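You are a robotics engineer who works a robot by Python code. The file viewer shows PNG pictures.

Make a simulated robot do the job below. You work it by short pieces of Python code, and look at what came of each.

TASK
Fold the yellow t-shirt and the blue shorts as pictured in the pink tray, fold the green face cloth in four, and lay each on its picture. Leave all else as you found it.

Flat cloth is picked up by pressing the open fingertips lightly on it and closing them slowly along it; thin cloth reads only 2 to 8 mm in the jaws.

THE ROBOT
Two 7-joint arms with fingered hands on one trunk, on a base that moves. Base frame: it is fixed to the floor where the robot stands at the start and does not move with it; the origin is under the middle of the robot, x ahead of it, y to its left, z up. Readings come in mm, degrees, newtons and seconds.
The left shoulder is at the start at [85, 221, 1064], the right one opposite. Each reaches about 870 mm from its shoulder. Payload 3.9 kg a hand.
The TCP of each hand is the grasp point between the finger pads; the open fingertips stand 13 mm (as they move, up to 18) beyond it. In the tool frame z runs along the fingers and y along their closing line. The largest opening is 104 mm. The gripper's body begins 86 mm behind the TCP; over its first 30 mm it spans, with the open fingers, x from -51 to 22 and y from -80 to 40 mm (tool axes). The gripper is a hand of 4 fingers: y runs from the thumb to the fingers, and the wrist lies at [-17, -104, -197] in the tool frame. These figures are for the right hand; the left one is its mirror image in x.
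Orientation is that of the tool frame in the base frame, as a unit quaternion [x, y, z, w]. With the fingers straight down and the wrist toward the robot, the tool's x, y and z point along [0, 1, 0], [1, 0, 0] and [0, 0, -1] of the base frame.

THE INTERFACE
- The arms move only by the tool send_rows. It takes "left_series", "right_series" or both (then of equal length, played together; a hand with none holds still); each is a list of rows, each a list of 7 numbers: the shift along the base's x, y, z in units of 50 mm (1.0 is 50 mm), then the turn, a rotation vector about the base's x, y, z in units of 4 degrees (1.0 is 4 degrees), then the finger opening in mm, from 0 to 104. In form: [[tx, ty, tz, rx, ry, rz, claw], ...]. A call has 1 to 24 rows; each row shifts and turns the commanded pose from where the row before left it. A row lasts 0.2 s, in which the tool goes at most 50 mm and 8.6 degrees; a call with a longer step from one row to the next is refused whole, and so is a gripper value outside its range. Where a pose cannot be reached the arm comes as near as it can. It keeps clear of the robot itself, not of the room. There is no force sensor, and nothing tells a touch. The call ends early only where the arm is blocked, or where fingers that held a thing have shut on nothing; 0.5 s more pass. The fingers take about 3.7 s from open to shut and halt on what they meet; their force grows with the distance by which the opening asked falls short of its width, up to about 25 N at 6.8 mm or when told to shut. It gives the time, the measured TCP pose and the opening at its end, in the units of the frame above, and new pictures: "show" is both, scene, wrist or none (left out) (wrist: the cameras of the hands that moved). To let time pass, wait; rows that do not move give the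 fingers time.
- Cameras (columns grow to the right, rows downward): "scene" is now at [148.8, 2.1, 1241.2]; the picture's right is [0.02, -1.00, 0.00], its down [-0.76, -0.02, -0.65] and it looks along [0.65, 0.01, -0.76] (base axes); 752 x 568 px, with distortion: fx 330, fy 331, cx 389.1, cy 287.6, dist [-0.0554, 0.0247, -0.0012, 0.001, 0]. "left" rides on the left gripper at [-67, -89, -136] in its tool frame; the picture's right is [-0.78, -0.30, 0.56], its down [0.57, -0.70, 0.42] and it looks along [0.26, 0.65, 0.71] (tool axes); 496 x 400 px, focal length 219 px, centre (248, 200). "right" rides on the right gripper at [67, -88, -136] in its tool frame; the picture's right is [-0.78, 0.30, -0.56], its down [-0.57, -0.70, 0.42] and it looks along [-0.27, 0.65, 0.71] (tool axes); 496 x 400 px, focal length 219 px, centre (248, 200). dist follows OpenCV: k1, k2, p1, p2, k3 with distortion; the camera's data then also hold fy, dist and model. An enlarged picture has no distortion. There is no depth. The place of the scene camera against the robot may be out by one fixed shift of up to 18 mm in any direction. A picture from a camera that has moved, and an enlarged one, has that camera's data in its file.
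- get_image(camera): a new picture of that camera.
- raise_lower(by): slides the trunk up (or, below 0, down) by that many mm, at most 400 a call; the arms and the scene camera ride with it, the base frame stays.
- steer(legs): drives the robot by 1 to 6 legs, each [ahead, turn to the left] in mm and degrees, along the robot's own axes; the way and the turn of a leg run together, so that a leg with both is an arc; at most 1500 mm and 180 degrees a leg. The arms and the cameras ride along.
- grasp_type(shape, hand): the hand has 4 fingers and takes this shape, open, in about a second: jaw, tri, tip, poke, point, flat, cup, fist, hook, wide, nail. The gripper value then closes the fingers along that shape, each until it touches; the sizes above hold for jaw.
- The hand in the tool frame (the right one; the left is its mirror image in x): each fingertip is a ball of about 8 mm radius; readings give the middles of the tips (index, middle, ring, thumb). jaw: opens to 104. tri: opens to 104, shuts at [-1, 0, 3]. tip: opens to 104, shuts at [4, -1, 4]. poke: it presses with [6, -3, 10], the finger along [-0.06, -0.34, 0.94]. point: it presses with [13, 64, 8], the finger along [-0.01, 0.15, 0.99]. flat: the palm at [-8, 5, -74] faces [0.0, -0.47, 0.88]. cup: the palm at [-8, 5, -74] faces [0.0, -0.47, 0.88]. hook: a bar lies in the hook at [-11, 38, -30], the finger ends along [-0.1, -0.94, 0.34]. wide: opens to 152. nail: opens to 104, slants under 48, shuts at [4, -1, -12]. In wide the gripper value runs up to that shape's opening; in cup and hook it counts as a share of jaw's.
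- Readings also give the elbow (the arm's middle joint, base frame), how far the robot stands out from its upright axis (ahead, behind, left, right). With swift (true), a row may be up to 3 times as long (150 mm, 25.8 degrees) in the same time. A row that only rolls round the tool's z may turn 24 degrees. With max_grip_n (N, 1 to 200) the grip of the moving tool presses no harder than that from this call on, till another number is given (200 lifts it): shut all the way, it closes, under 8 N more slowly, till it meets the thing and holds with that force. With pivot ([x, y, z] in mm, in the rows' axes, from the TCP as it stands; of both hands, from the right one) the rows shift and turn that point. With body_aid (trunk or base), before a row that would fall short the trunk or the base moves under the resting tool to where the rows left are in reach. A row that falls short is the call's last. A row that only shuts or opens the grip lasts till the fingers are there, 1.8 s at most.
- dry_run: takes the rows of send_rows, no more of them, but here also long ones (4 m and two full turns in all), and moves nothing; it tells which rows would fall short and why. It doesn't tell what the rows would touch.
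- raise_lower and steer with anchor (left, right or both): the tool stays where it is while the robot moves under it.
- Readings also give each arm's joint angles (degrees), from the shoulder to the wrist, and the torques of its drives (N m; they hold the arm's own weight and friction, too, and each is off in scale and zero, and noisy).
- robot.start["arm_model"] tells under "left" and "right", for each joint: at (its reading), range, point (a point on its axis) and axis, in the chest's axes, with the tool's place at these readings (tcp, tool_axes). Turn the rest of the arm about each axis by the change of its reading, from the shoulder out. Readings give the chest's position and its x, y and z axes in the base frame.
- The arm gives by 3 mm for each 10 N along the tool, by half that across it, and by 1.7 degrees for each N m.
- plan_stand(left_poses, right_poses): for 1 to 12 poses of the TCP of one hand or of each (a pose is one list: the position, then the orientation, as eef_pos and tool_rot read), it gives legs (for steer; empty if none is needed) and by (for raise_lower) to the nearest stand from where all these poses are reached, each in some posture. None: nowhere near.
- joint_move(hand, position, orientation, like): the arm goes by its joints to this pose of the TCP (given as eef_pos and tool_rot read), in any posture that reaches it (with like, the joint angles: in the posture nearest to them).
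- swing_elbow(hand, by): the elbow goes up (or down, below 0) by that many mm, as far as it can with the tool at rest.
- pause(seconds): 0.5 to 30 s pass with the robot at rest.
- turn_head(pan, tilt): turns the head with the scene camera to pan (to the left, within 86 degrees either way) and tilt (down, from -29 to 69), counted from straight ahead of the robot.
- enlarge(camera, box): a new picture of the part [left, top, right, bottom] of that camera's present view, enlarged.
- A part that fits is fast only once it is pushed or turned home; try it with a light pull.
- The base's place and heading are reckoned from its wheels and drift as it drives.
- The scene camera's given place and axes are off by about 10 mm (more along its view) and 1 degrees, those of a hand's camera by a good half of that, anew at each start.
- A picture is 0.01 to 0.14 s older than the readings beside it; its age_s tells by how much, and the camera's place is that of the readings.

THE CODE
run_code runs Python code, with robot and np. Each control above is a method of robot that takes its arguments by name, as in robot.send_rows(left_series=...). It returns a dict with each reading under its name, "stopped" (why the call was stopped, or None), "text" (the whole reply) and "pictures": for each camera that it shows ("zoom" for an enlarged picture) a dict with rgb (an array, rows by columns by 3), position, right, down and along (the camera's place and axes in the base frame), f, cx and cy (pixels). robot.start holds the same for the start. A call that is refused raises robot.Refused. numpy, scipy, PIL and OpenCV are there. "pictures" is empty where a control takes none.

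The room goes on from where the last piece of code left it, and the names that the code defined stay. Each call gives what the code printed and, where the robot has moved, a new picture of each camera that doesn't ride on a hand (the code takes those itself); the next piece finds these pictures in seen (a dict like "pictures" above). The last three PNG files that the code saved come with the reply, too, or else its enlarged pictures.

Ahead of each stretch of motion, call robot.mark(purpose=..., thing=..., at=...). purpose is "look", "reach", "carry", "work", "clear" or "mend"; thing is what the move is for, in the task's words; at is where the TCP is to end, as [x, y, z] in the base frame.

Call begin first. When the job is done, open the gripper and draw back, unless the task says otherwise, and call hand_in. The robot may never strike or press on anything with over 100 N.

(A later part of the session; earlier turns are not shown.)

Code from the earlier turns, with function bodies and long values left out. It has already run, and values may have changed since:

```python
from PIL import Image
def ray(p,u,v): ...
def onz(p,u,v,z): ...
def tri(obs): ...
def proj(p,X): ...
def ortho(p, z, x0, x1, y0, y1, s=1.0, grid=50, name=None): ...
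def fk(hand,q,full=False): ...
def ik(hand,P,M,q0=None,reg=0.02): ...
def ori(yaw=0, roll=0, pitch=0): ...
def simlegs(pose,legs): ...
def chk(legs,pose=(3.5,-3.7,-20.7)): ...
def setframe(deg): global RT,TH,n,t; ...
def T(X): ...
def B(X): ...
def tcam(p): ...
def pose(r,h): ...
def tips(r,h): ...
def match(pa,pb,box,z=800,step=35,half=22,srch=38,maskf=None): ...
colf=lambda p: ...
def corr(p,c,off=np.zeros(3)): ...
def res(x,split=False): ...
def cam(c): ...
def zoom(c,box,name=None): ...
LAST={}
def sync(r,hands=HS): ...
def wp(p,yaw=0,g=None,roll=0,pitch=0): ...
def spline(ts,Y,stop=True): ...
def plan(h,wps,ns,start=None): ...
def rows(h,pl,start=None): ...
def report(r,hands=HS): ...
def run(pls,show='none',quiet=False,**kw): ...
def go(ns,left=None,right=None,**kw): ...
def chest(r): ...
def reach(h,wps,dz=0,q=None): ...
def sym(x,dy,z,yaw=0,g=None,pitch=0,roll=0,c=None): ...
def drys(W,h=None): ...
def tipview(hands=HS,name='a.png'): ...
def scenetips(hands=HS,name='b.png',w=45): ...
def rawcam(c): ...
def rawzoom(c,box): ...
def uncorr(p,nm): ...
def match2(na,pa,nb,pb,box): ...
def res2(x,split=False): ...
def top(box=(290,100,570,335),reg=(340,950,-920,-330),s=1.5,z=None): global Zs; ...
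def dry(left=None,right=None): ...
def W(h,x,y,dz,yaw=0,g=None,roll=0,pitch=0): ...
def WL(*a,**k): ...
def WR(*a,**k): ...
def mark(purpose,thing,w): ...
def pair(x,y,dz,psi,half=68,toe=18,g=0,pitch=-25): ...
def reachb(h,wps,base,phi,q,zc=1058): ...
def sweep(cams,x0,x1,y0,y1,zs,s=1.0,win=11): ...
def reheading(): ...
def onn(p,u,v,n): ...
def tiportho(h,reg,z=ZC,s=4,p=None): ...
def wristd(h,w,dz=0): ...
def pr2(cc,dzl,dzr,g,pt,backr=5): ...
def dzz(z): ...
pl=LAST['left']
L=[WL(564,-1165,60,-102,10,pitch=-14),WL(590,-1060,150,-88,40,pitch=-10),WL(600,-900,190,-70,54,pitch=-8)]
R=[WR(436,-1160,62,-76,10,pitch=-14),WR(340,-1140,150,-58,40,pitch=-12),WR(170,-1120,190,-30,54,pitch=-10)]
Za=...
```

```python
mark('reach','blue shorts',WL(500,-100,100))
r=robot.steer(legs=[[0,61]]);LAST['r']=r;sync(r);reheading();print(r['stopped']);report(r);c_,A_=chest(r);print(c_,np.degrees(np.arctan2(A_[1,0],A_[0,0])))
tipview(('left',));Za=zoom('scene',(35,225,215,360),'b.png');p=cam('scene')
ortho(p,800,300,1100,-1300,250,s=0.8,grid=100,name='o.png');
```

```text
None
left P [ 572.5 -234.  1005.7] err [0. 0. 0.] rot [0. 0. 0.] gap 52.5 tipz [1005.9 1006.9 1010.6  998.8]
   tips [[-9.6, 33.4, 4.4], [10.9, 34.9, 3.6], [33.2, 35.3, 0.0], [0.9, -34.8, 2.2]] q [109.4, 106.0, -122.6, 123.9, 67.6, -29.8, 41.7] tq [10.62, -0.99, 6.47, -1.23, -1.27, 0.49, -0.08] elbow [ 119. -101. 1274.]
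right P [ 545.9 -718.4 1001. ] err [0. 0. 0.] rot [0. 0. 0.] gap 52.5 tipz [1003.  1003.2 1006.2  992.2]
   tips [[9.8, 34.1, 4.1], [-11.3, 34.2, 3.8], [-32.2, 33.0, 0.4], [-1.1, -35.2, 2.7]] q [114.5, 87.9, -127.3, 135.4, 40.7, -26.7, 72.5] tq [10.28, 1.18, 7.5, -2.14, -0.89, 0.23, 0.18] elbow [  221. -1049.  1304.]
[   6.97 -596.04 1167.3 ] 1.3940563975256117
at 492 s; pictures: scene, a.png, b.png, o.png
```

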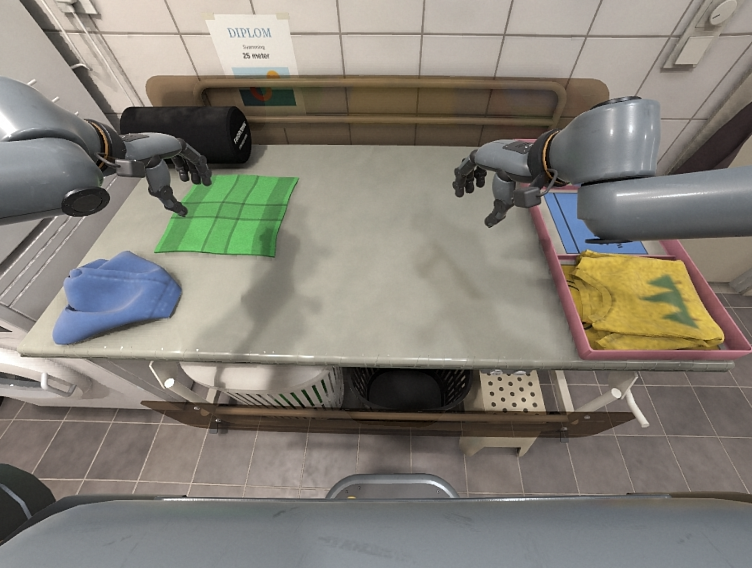

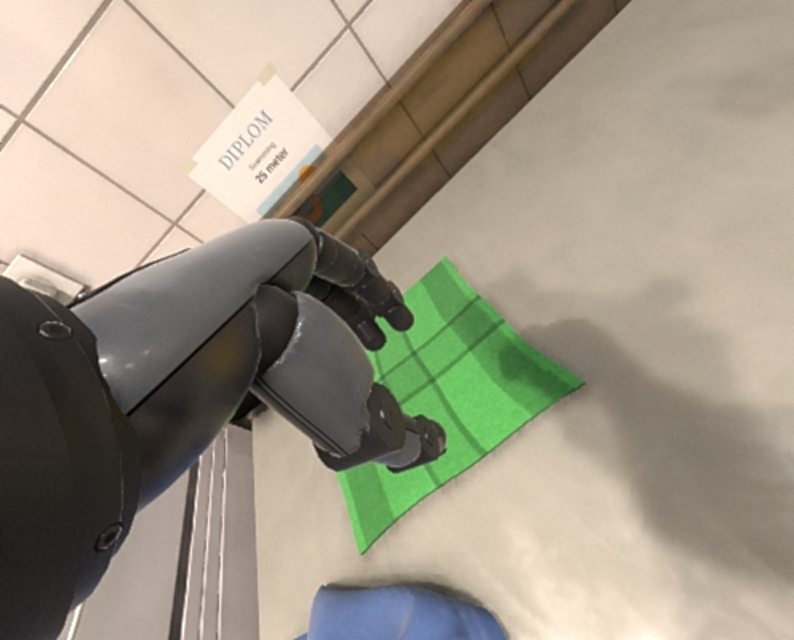

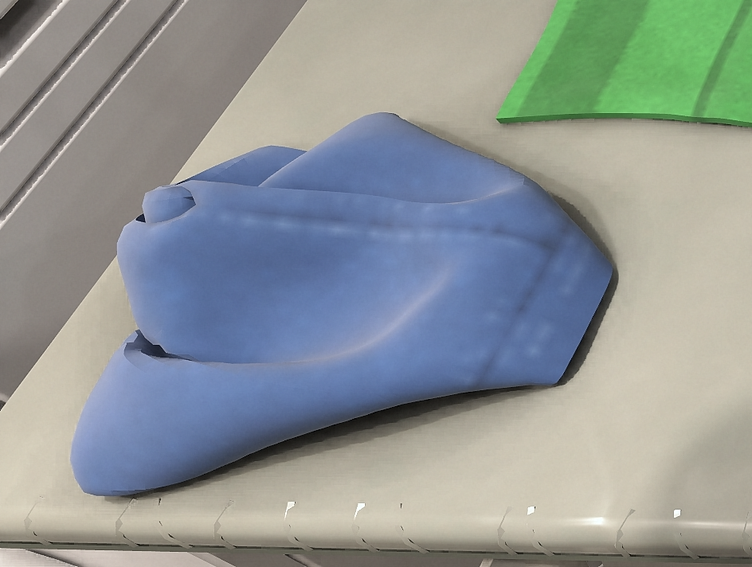

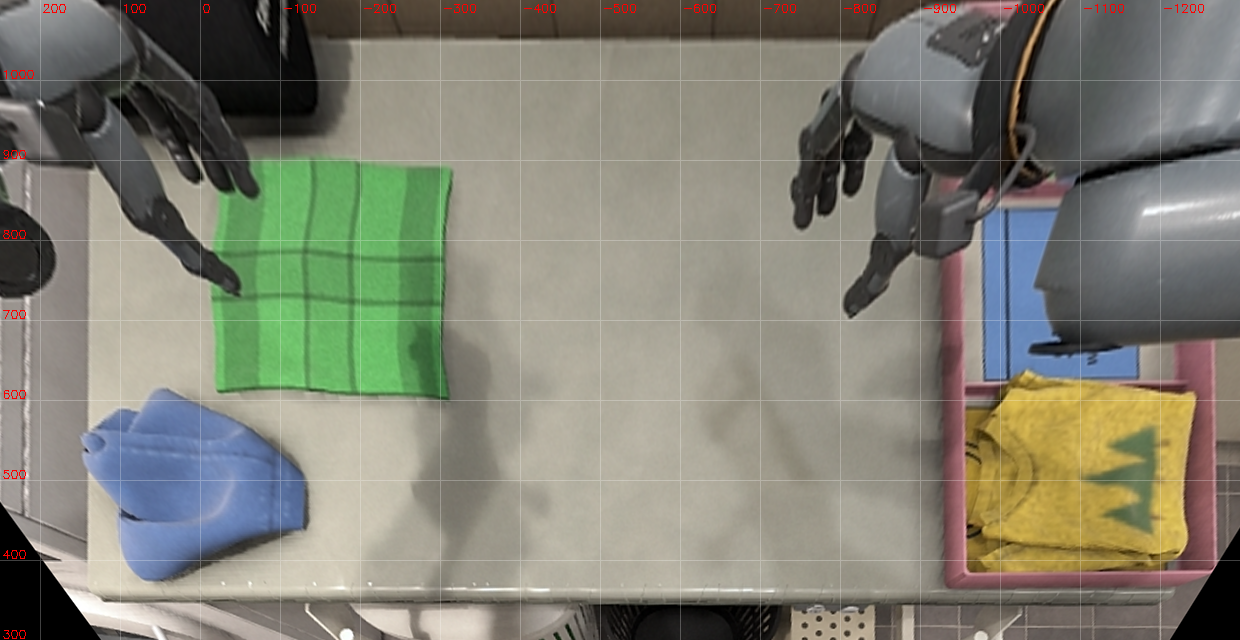

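```python
Zb=zoom('scene',(110,255,195,330),'c.png')
L=[WL(470,-150,120,10,56,pitch=-8)]
reach('left',L)
if dry(L,None):
    mark('reach','blue shorts: waistband',WL(480,-110,5))
    r=go([7],L,None)
    tipview(('left',));pl=zoom('left',(150,200,400,400),'b.png')
```

```text
left [ 477. -150.  936.] q [ 107.  126. -138.  132.   34.  -32.   66.] err 0 0.0 elbow [  20. -100. 1235.]
every row is in reach
left P [ 476.9 -149.7  935.3] err [-0.1  0.2 -0.7] rot [ 0.  -0.3 -0.2] gap 54.0 tipz [936.4 936.8 940.4 926.3]
   tips [[-10.4, 34.9, 4.0], [10.9, 34.9, 3.6], [33.2, 35.3, 0.0], [0.8, -35.5, 3.9]] q [92.3, 123.8, -125.3, 132.5, 30.8, -28.3, 72.1] tq [6.19, 0.47, 5.49, 0.14, -1.05, 0.28, -0.07] elbow [  27. -102. 1253.]
at 494 s; pictures: scene, c.png, a.png, b.png
```

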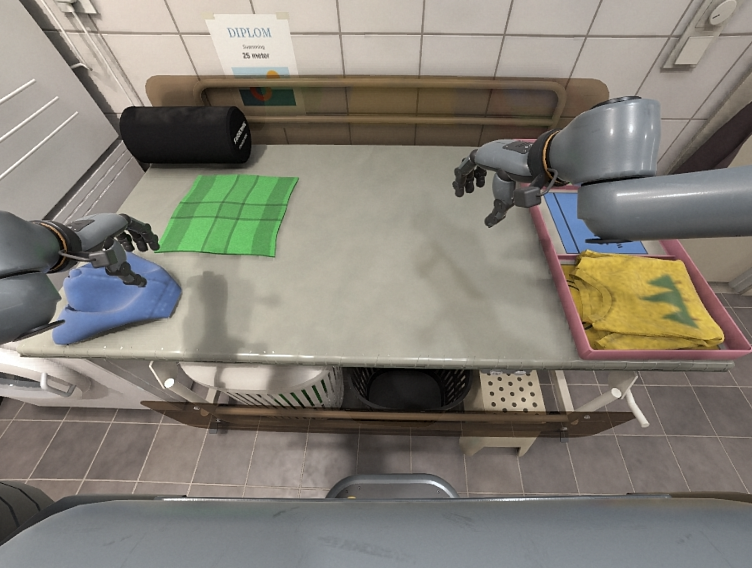

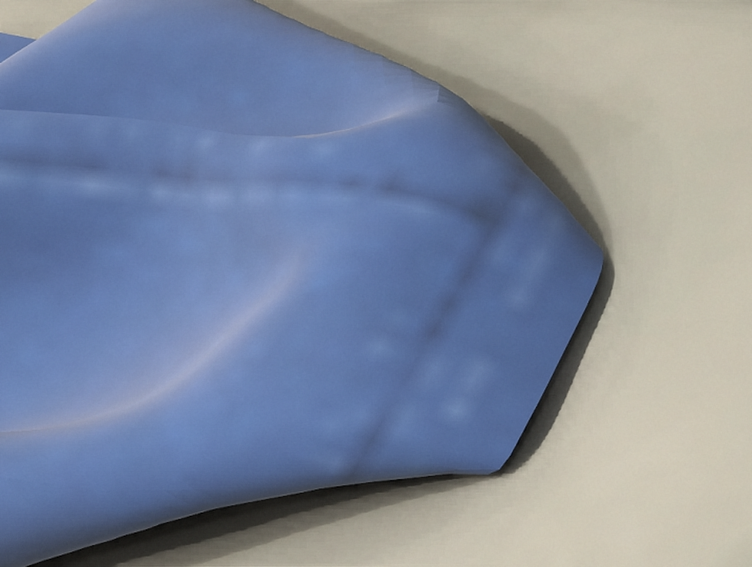

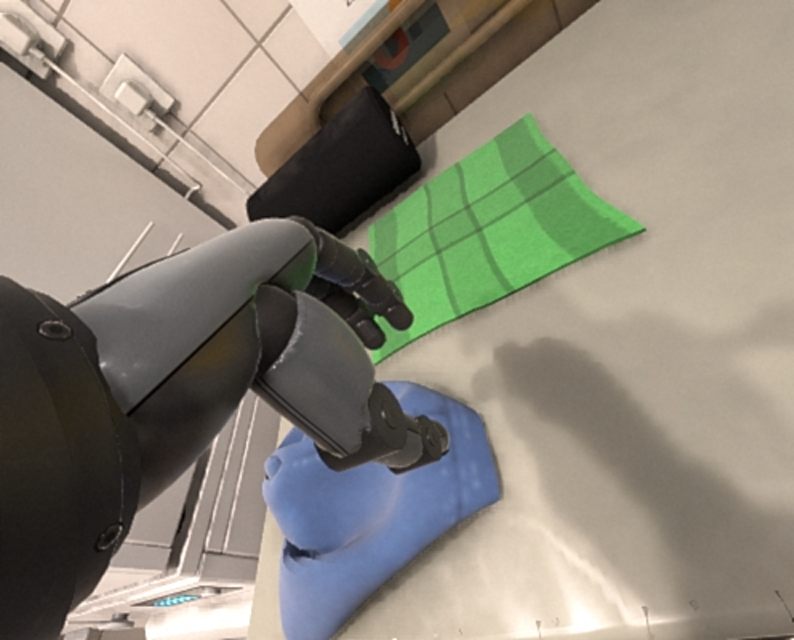

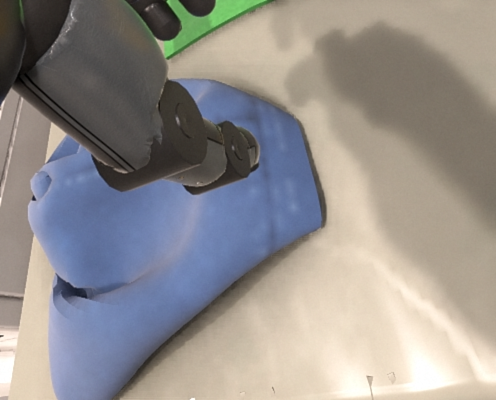

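```python
for nm,obs in [('far corner',[(Zb,603,260),(pl,301,122)]),('near corner',[(Zb,500,470),(pl,322,226)]),('stitch near',[(Zb,348,470),(pl,270,250)]),('dot',[(Zb,455,408),(pl,294,208)]),('seam T',[(Zb,492,225),(pl,266,140)]),('knob',[(Za,167,203),(pl,41,185)]),('notch',[(Za,150,347),(pl,76,293)])]:
    X,e=tri(obs);print(nm,X.round(),e)
Image.fromarray(np.hstack([ortho(p,815,340,640,-180,140,s=2,grid=50) for p in (Za,pl)])).save('o.png')
```

```text
far corner [ 493. -144.  819.] [0.7, 0.7]
near corner [ 435. -135.  808.] [1.4, 1.4]
stitch near [ 426. -107.  822.] [1.6, 1.6]
dot [ 443. -129.  825.] [0.7, 0.7]
seam T [ 480. -133.  848.] [4.8, 4.8]
knob [507.  67. 851.] [1.2, 1.2]
notch [428.  29. 843.] [4.8, 4.8]
at 494 s; pictures: o.png
```

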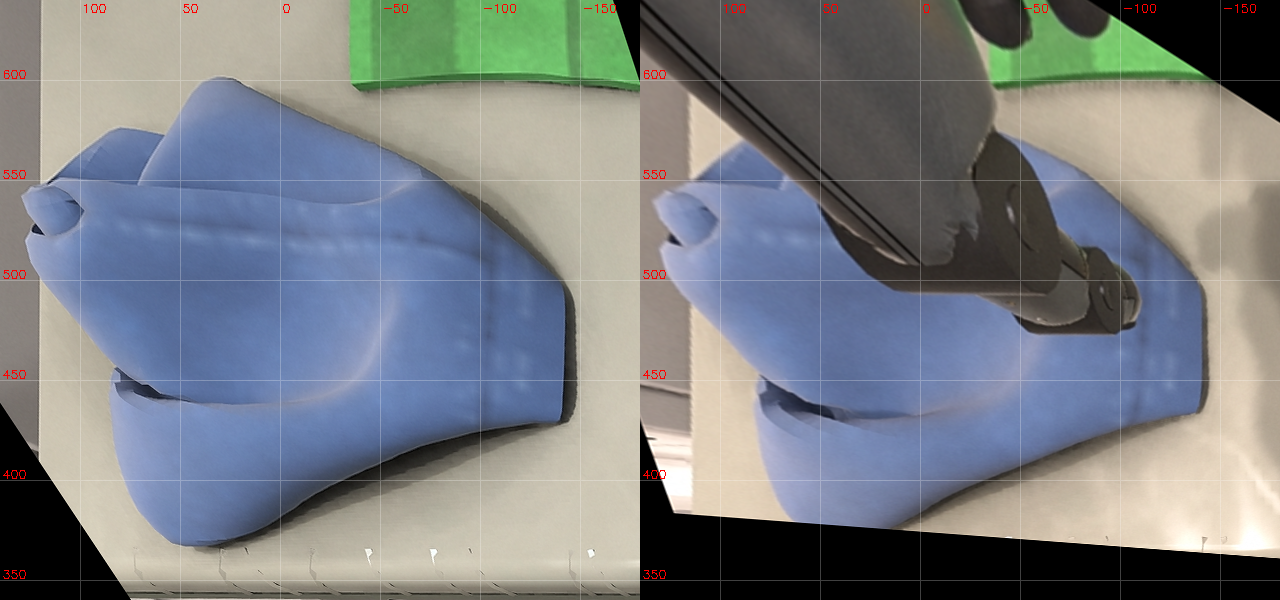

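```python
r=go([5,3],[WL(466,-124,32,4,52,pitch=-3),WL(466,-122,1,3,52,pitch=-2)],None)
tipview(('left',))
```

```text
left P [ 473.1 -121.9  818.3] err [ 0.1 -0.1  1.3] rot [ 0.2 -0.4  0.4] gap 52.4 tipz [816.1 815.7 819.8 813.7]
   tips [[-9.7, 34.0, 3.6], [11.9, 34.6, 4.1], [32.0, 34.5, 0.0], [0.4, -34.9, 3.1]] q [76.5, 106.7, -127.4, 108.9, -9.6, -7.5, 112.0] tq [6.5, 4.39, 4.01, -0.57, -0.03, 0.11, -0.08] elbow [ 106.  -92. 1245.]
at 496 s; pictures: scene, a.png
```

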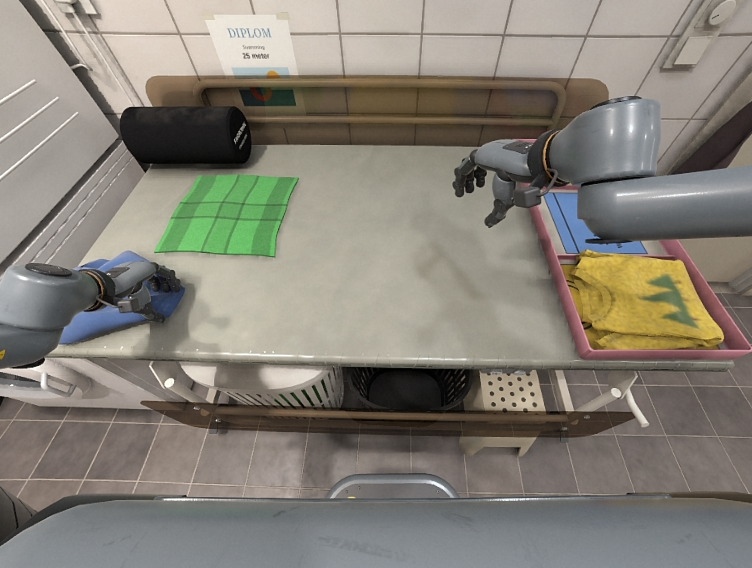

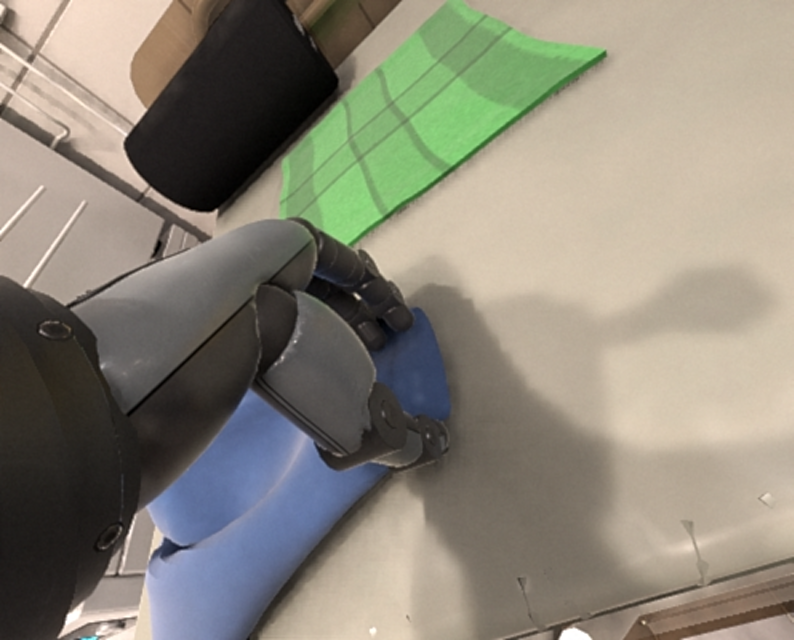

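```python
r=go([1,12,3],[WL(466,-122,-2,3,52,pitch=-2),WL(466,-122,-2.5,3,0,pitch=-2),WL(466,-122,-2.5,3,0,pitch=-2)],None)
if r['left_finger_gap']>2:
    mark('carry','blue shorts',WL(480,-130,140))
    r=go([3,5],[WL(467,-122,30,3,0,pitch=-3),WL(485,-125,150,0,0,pitch=-10)],None)
tipview(('left',));Za=zoom('scene',(0,190,240,370),'b.png')
```

```text
left P [ 474.9 -121.8  817.7] err [1.9 0.  4.2] rot [ 0.3 -0.6  0.2] gap 12.7 tipz [815.8 814.9 817.  818.6]
   tips [[-7.5, 14.8, 2.5], [10.2, 15.8, 3.6], [30.1, 11.1, 1.3], [-1.0, -2.0, -1.0]] q [74.4, 106.3, -125.2, 108.1, -12.2, -7.0, 114.7] tq [4.4, 4.9, 2.03, 0.05, 0.15, 0.14, -0.18] elbow [ 108.  -91. 1244.]
left P [ 492.2 -124.9  965.7] err [ 0.2 -0.1 -0.3] rot [ 0.1 -0.  -0.2] gap 9.9 tipz [963.5 964.1 966.9 966.3]
   tips [[-8.2, 13.7, 4.6], [11.0, 14.2, 4.2], [29.6, 10.1, 0.6], [-1.0, -2.0, -1.0]] q [76.0, 124.1, -102.9, 128.4, 58.8, -18.2, 43.8] tq [6.75, 4.71, 6.58, -0.8, -1.15, 0.76, -0.05] elbow [  29. -106. 1273.]
at 502 s; pictures: scene, a.png, b.png
```

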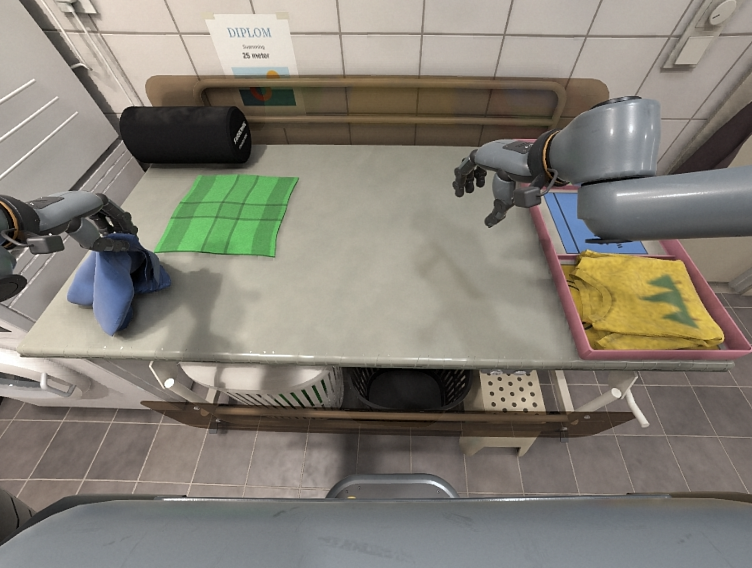

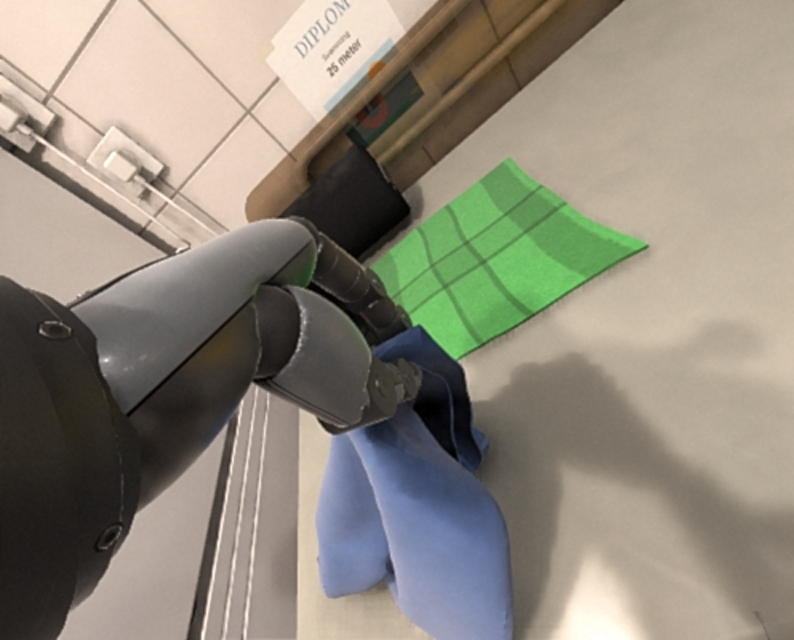

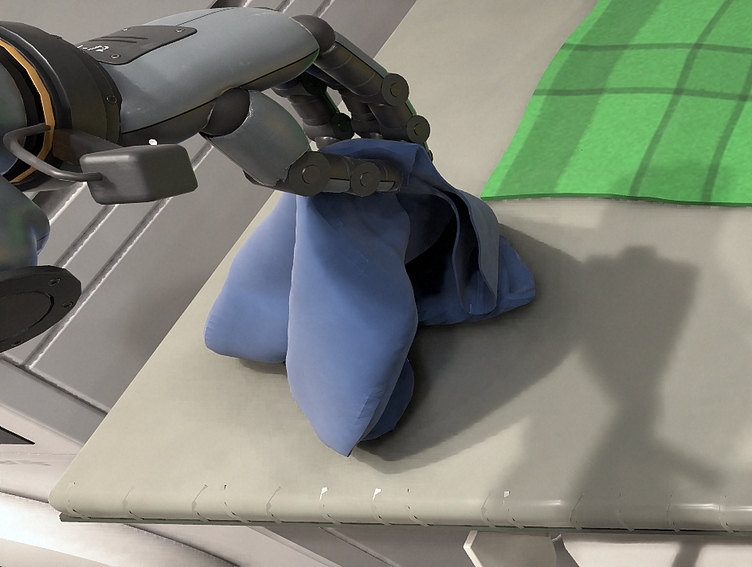

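```python
L=[WL(490,-150,340,-8,0,pitch=-25),WL(505,-300,450,-20,0,pitch=-40),WL(530,-470,450,-25,0,pitch=-40)]
R=[WR(545,-760,190,30,54,pitch=-10),WR(530,-820,170,40,54,pitch=-10),WR(520,-850,160,50,54,pitch=-10)]
if dry(L,R):
    mark('carry','blue shorts: let them hang open',L[-1])
    r=go([7,7,8],L,R)
    tipview();Za=zoom('scene',(170,20,490,300),'b.png')
```

```text
every row is in reach
left P [ 537.  -468.9 1265.2] err [-0.   0.9 -0.8] rot [-0.1 -0.1 -0.2] gap 9.5 tipz [1271.9 1271.1 1271.  1264.7]
   tips [[-8.2, 14.9, 3.8], [11.0, 14.2, 4.2], [30.4, 9.3, 0.2], [-1.0, -2.0, -1.0]] q [88.6, 103.6, -65.5, 141.9, 49.7, -34.2, 71.7] tq [9.68, 4.09, 5.53, -2.86, -1.51, 0.46, -0.02] elbow [ 131. -105. 1281.]
right P [ 522.6 -852.   971.2] err [0.  0.4 0.2] rot [-0.3 -0.  -0.1] gap 52.5 tipz [972.9 973.3 976.9 961.7]
   tips [[9.8, 34.1, 4.1], [-11.3, 34.2, 3.8], [-32.5, 33.9, 0.2], [-0.9, -36.4, 3.4]] q [108.5, 106.7, -118.8, 127.4, 119.6, -27.0, -29.0] tq [8.86, -1.13, 7.97, -2.26, -0.51, 0.54, 0.16] elbow [  140. -1085.  1273.]
at 509 s; pictures: scene, a.png, b.png
```

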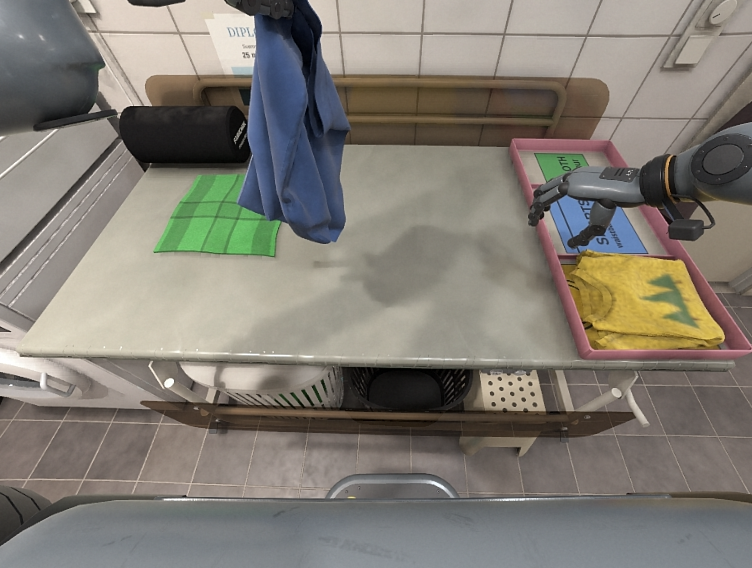

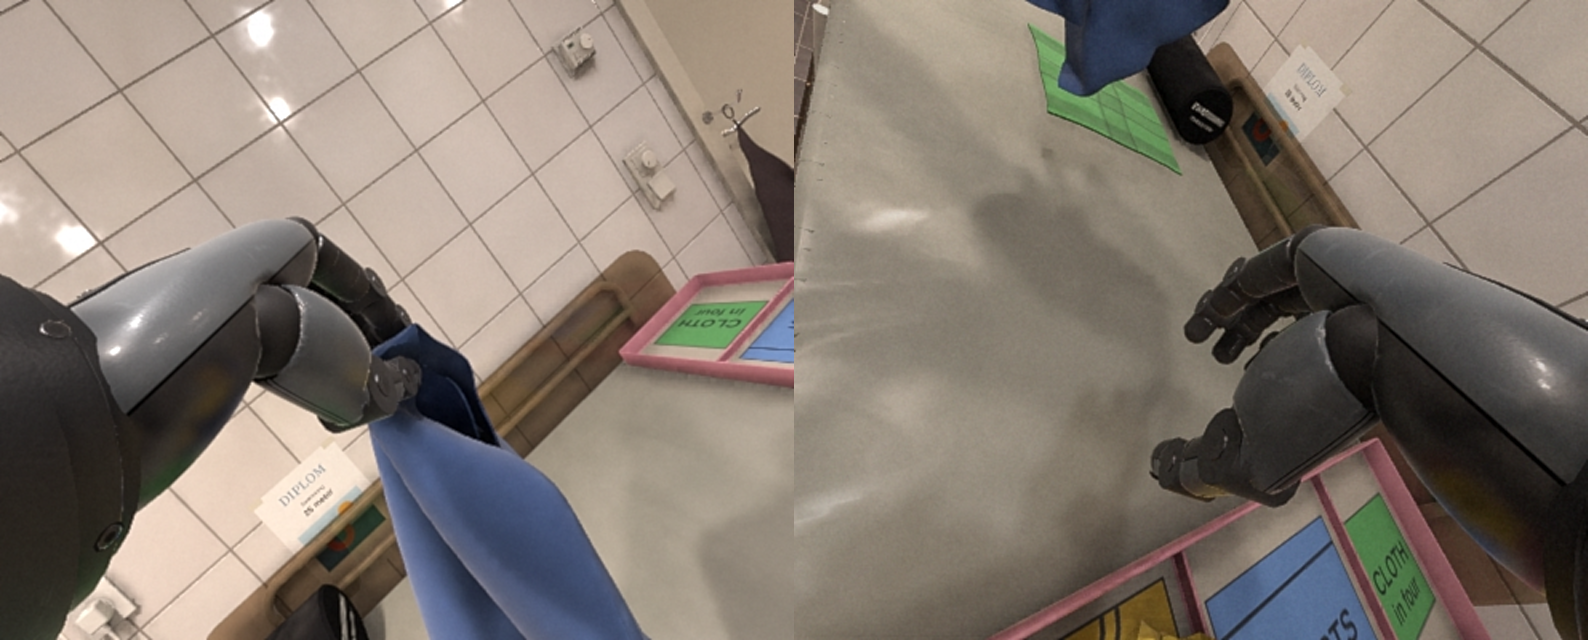

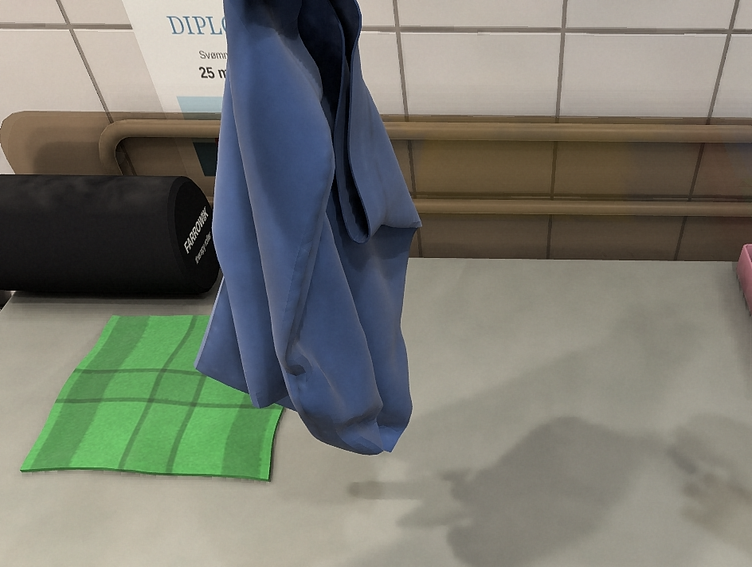

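```python
Za=zoom('scene',(205,0,405,150),'b.png');Zb=zoom('scene',(205,110,405,260),'c.png');pr=zoom('right',(110,0,290,140),'a.png')
```

```text
at 510 s; pictures: b.png, c.png, a.png
```

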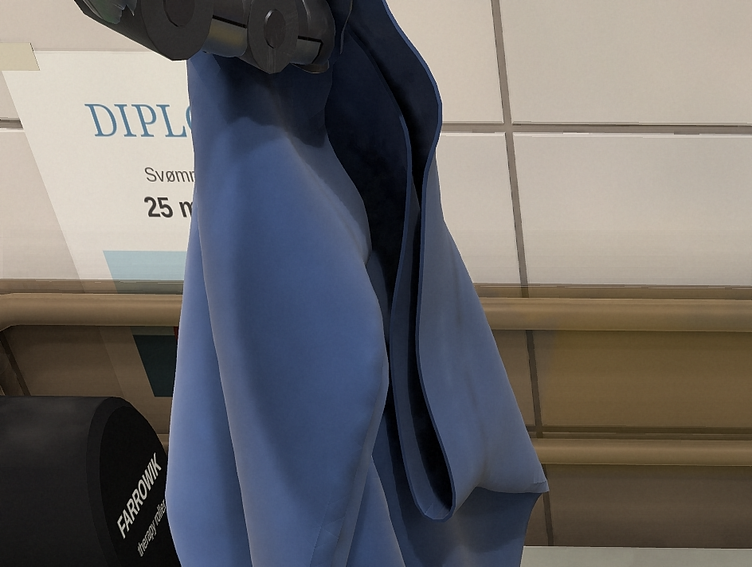

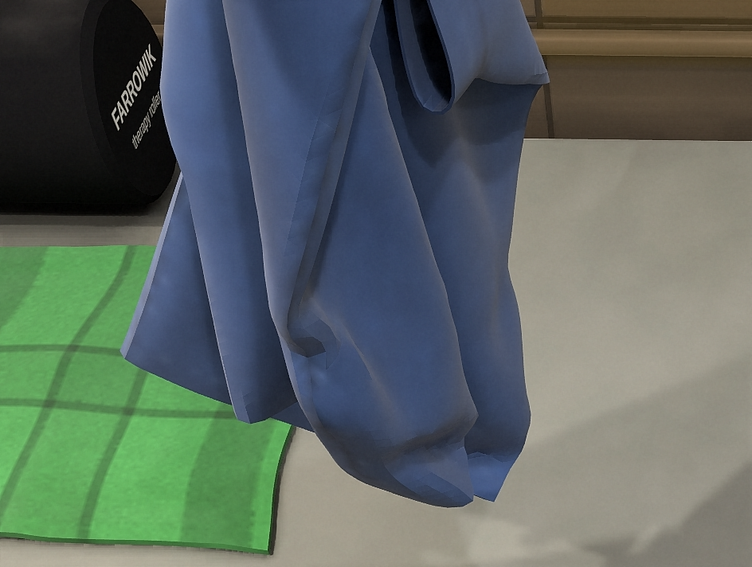

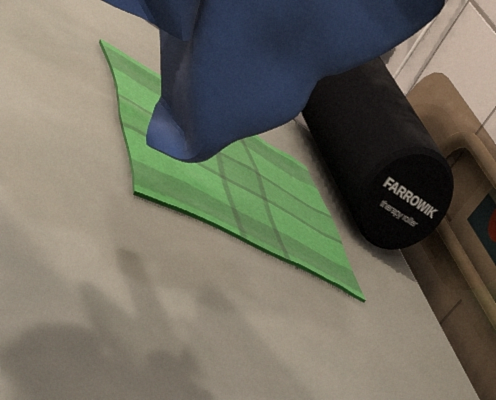

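```python
for nm,obs in [('bottom near',[(Zb,470,505),(pr,148,143)]),('bottom far',[(Zb,492,500),(pr,195,161)]),('side pt',[(Zb,548,82),(pr,445,3)])]:
    X,e=tri(obs);print(nm,X.round(),e)
print([onn(Za,447,518,n).round() for n in (500,530,560,590)])
print([onn(Zb,122,352,n).round() for n in (500,530,560,590)])
L=[WL(690,-590,440,-55,0,pitch=-50),WL(700,-610,370,-60,0,pitch=-40),WL(560,-715,215,-62,0,pitch=-20),WL(460,-520,25,-62,0,pitch=-5)]
reach('left',L);dry(L,None)
```

```text
bottom near [ 543. -459.  911.] [2.3, 2.3]
bottom far [ 561. -469.  912.] [13.4, 13.4]
side pt [ 640. -507. 1078.] [0.3, 0.3]
[array([ 500., -492., 1146.]), array([ 530., -485., 1129.]), array([ 560., -478., 1111.]), array([ 590., -471., 1094.])]
[array([ 500., -344., 1042.]), array([ 530., -326., 1017.]), array([ 560., -307.,  991.]), array([ 590., -288.,  965.])]
left [ 697. -590. 1256.] q [100.  65. -92.  93.  41.  12.  67.] err 0 0.0 elbow [ 301. -198. 1281.]
left [ 707. -610. 1186.] q [ 107.   56. -109.   84.   36.   22.   76.] err 0 0.0 elbow [ 322. -238. 1299.]
left [ 567. -715. 1031.] q [ 109.   48. -112.  107.   32.   -5.   80.] err 0 0.0 elbow [ 340. -276. 1302.]
left [ 467. -520.  841.] q [  91.   70. -125.  124.   13.   -7.   69.] err 0 0.0 elbow [ 284. -163. 1235.]
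every row is in reach
at 510 s; pictures: scene
```

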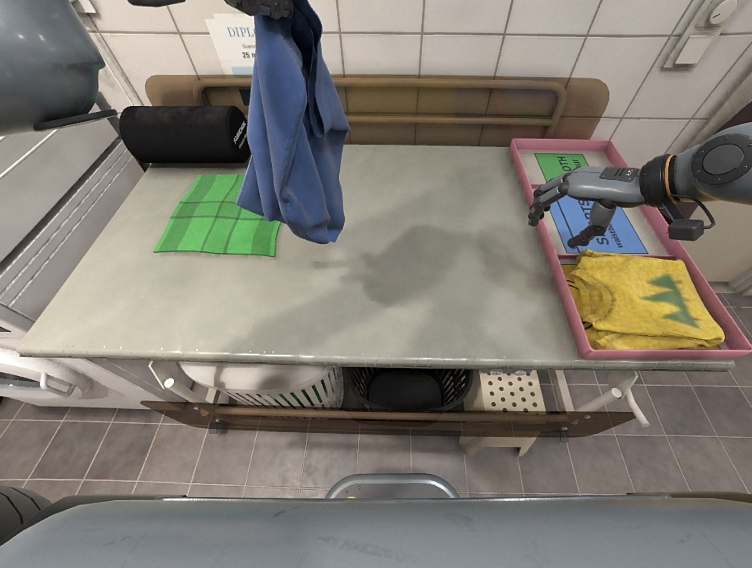

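```python
L=[WL(690,-585,420,-55,0,pitch=-45),WL(685,-595,340,-60,0,pitch=-38),WL(620,-645,255,-62,0,pitch=-27),WL(550,-690,165,-62,0,pitch=-15)]
R=[WR(490,-875,165,50,54,pitch=-10),WR(470,-890,170,50,54,pitch=-10),WR(465,-895,170,50,54,pitch=-10),WR(465,-895,170,50,54,pitch=-10)]
if dry(L,R):
    mark('carry','blue shorts: lay them out',L[-1])
    r=go([9,4,5,5],L,R)
    tipview();Za=zoom('scene',(270,140,530,336),'b.png')
```

```text
every row is in reach
left P [ 556.4 -689.2  980.6] err [-0.6  0.6 -0.4] rot [-0.2  0.2 -0.1] gap 7.1 tipz [980.8 979.7 981.7 979.6]
   tips [[-8.8, 14.1, 3.6], [11.1, 14.2, 4.7], [30.3, 8.2, 0.9], [-0.8, -1.7, 0.6]] q [99.8, 50.1, -104.7, 112.0, 53.9, -14.1, 51.7] tq [16.14, 6.84, 6.57, -1.21, -0.96, 0.77, -0.08] elbow [ 345. -255. 1264.]
right P [ 467.  -897.   981.5] err [-0.6  0.5  0.5] rot [ 0.  -0.1 -0.2] gap 52.5 tipz [983.4 983.8 987.3 971.8]
   tips [[9.8, 34.1, 4.1], [-11.3, 34.2, 3.8], [-32.5, 33.9, 0.2], [-0.9, -36.4, 3.4]] q [108.2, 123.4, -116.7, 133.0, 122.7, -37.0, -37.8] tq [6.16, -3.0, 7.64, -1.83, -0.27, 0.51, 0.14] elbow [   60. -1091.  1248.]
at 516 s; pictures: scene, a.png, b.png
```

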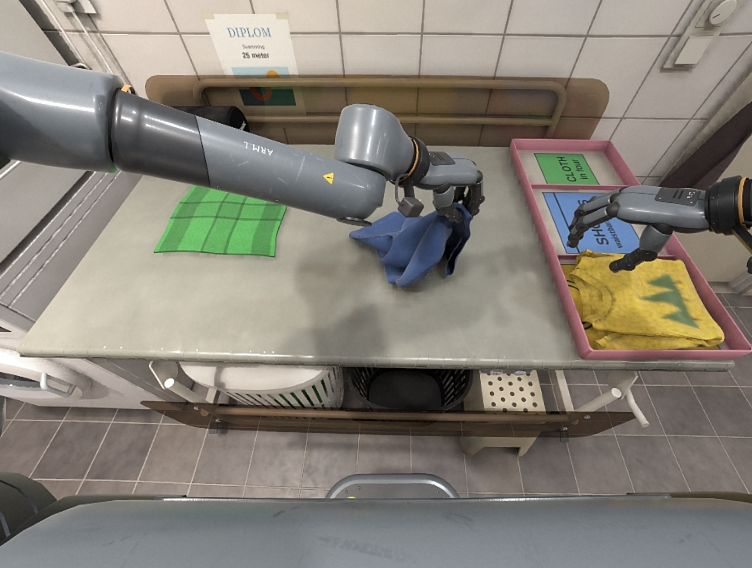

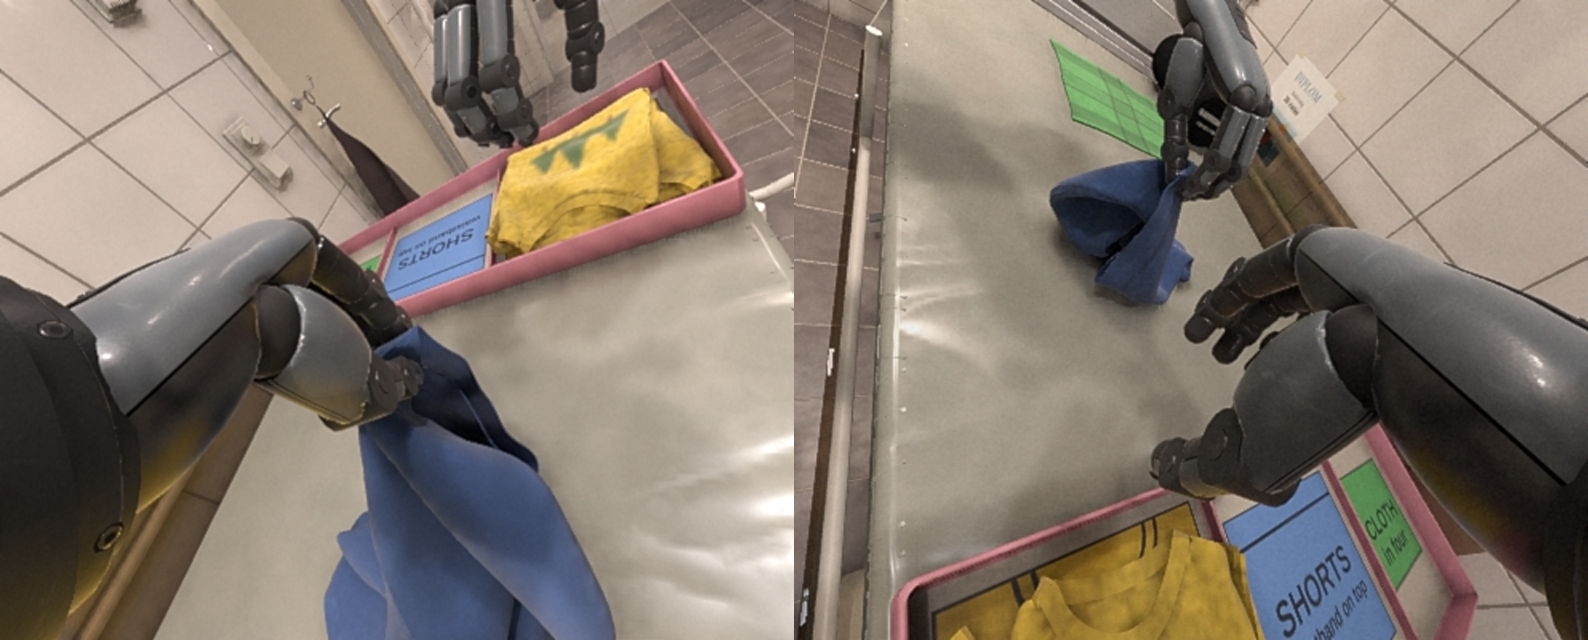

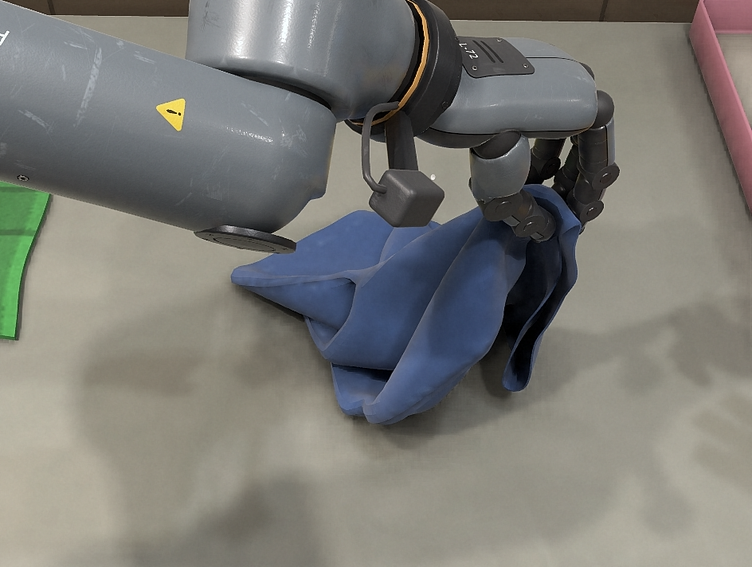

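```python
X,e=tri([(Za,515,391),(LAST['right'],(1095-794)/1.6,283/1.6)]);print(X.round(),e)
L=[WL(548,-675,132,-66,0,pitch=-13),WL(540,-610,85,-74,0,pitch=-10),WL(532,-545,50,-80,0,pitch=-8)]
R=[WR(480,-880,155,55,52,pitch=-9),WR(510,-840,125,65,50,pitch=-7),WR(540,-790,85,75,48,pitch=-5)]
if dry(L,R):
    mark('reach','blue shorts: other end of the waistband',WR(570,-700,0))
    r=go([3,4,5],L,R)
    tipview();Za=zoom('scene',(290,170,510,336),'b.png')
```

```text
[ 537. -697.  824.] [0.3, 0.3]
every row is in reach
left P [ 538.7 -544.3  865.8] err [-0.3  0.5 -0.2] rot [-0.1  0.3  0.3] gap 7.1 tipz [864.3 863.1 865.9 866.5]
   tips [[-8.8, 14.1, 3.6], [11.1, 14.2, 4.7], [30.3, 8.2, 0.9], [-1.3, -1.9, -1.0]] q [109.6, 49.1, -141.8, 104.8, 42.9, 23.2, 46.7] tq [17.27, 4.6, 3.5, -2.03, 0.31, 0.59, -0.01] elbow [ 336. -261. 1294.]
right P [ 541.9 -792.2  896.6] err [-0.6  0.2  0.6] rot [-0.1  0.   0.1] gap 49.1 tipz [895.1 895.6 899.  891.3]
   tips [[9.3, 31.6, 4.2], [-10.6, 31.9, 3.8], [-32.0, 32.0, 0.3], [0.0, -32.6, 2.5]] q [96.6, 81.5, -111.2, 108.4, 144.2, -34.6, -64.5] tq [12.63, 4.42, 8.05, -2.33, 0.0, 0.18, 0.13] elbow [  258. -1042.  1269.]
at 520 s; pictures: scene, a.png, b.png
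```

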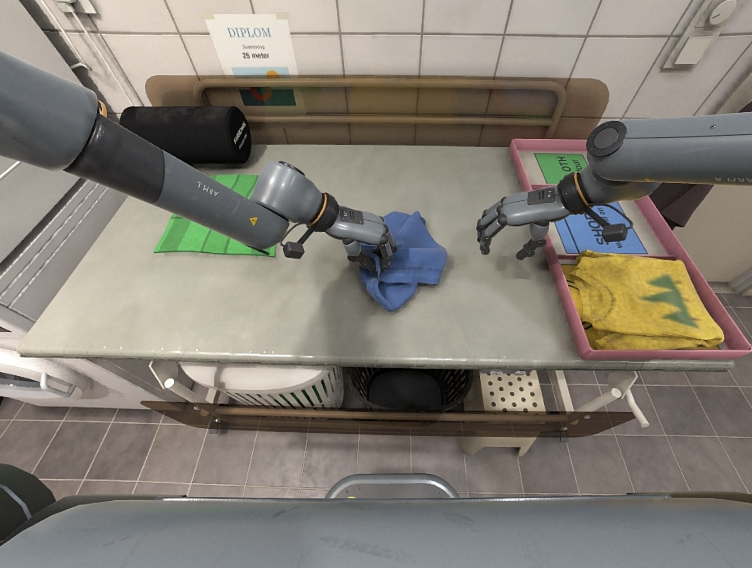

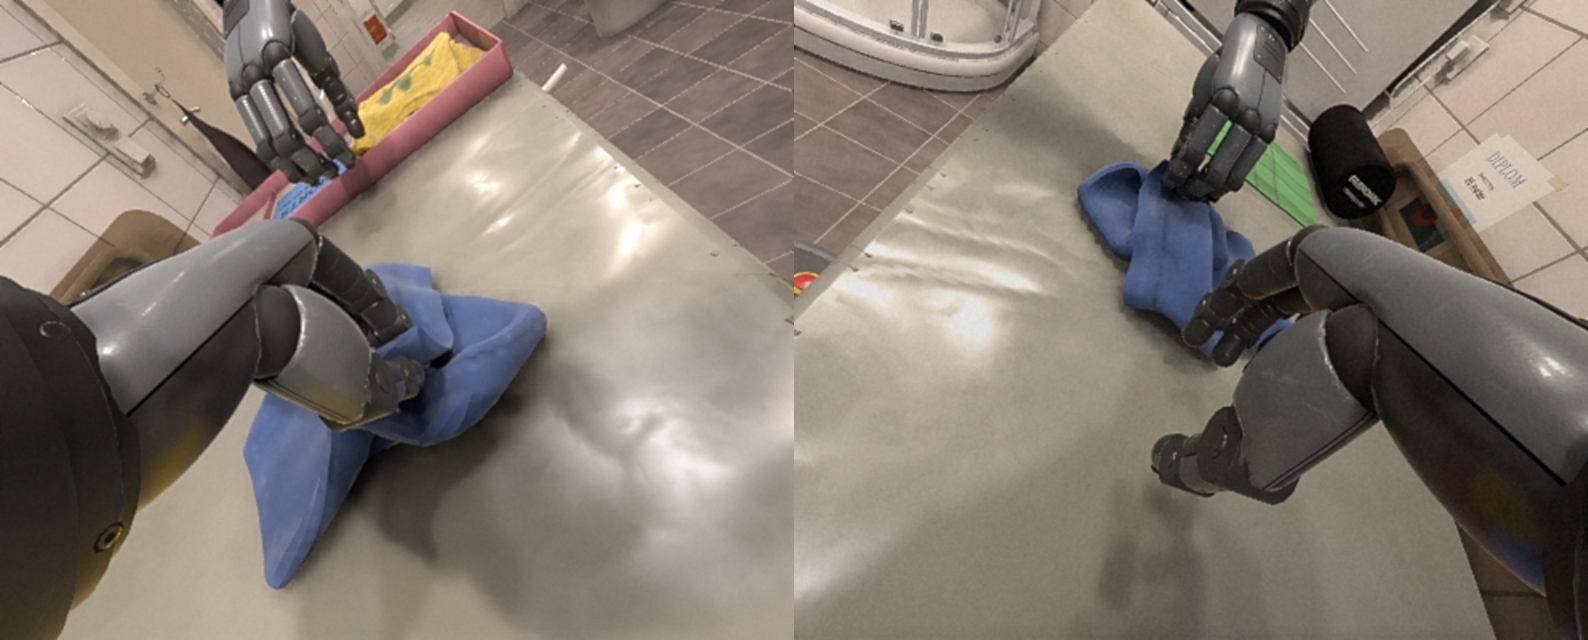

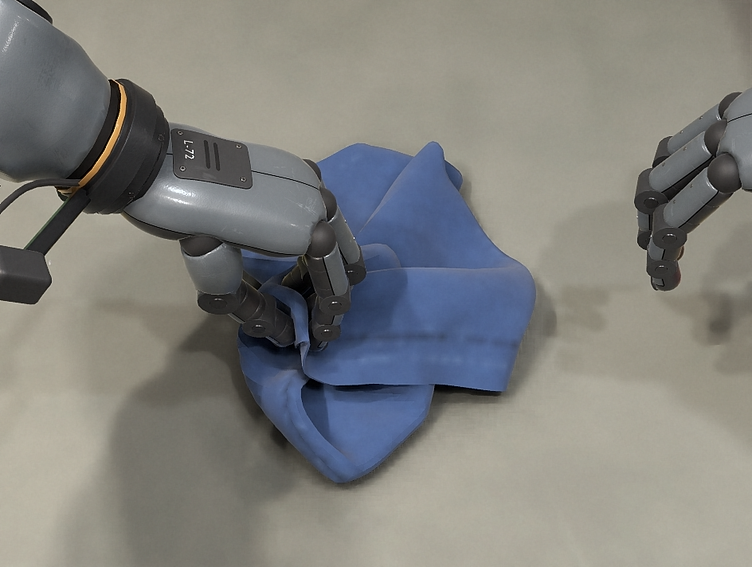

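```python
pr=zoom('right',(160,110,290,230),'a.png')
for nm,obs in [('corner',[(Za,507,392),(LAST['right'],(1124-794)/1.6,303/1.6)])]:
    X,e=tri(obs);print(nm,X.round(),e)
Image.fromarray(np.hstack([ortho(p,812,460,660,-740,-540,s=3,grid=20) for p in (Za,pr)])).save('o.png')
```

```text
corner [ 525. -677.  807.] [0.9, 0.9]
at 524 s; pictures: a.png, o.png
```

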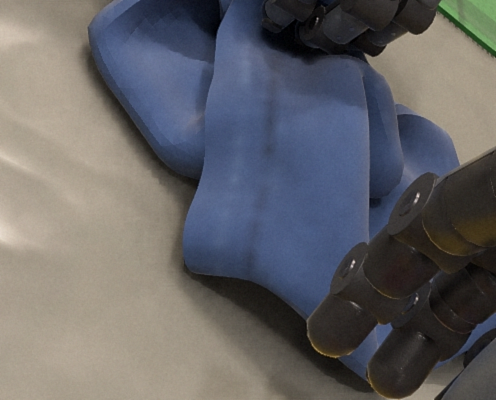

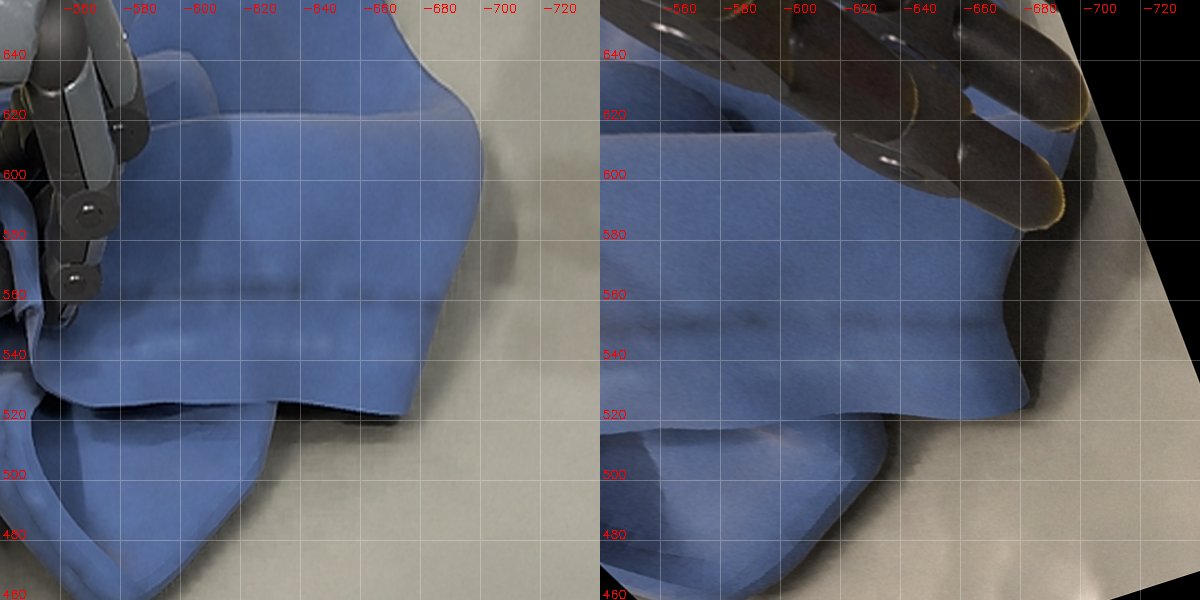

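```python
r=go([5,3],None,[WR(541,-680,38,82,34,pitch=-4),WR(541,-673,-3,82,34,pitch=-3)])
tipview(('right',),'c.png')
r=go([9,3],None,[WR(541,-670,-4,82,0,pitch=-4)]*2)
tipview(('right',));Za=zoom('scene',(340,200,500,320),'b.png')
```

```text
right P [ 543.3 -674.4  810.3] err [-0.2  1.1  2.3] rot [ 0.2 -0.1 -0. ] gap 35.6 tipz [807.7 807.3 811.8 806.7]
   tips [[9.1, 24.3, 4.0], [-10.4, 23.8, 4.3], [-31.4, 25.0, -0.1], [0.5, -26.4, 2.1]] q [88.9, 58.6, -109.3, 101.5, 136.0, -23.5, -57.5] tq [13.45, 5.33, 6.74, -1.47, -0.32, 0.18, 0.15] elbow [ 341. -972. 1224.]
right P [ 543.3 -671.2  810.4] err [-0.3  1.2  3.4] rot [-0.1 -0.1  0.1] gap 4.1 tipz [806.8 807.6 810.9 810.4]
   tips [[8.8, 10.6, 4.3], [-10.8, 10.6, 3.5], [-30.7, 6.3, 0.0], [-0.1, -1.5, -0.1]] q [88.1, 58.6, -108.4, 101.5, 136.1, -23.4, -57.9] tq [12.73, 5.1, 5.65, -1.12, -0.2, -0.08, 0.12] elbow [ 341. -972. 1221.]
at 534 s; pictures: scene, c.png, a.png, b.png
```

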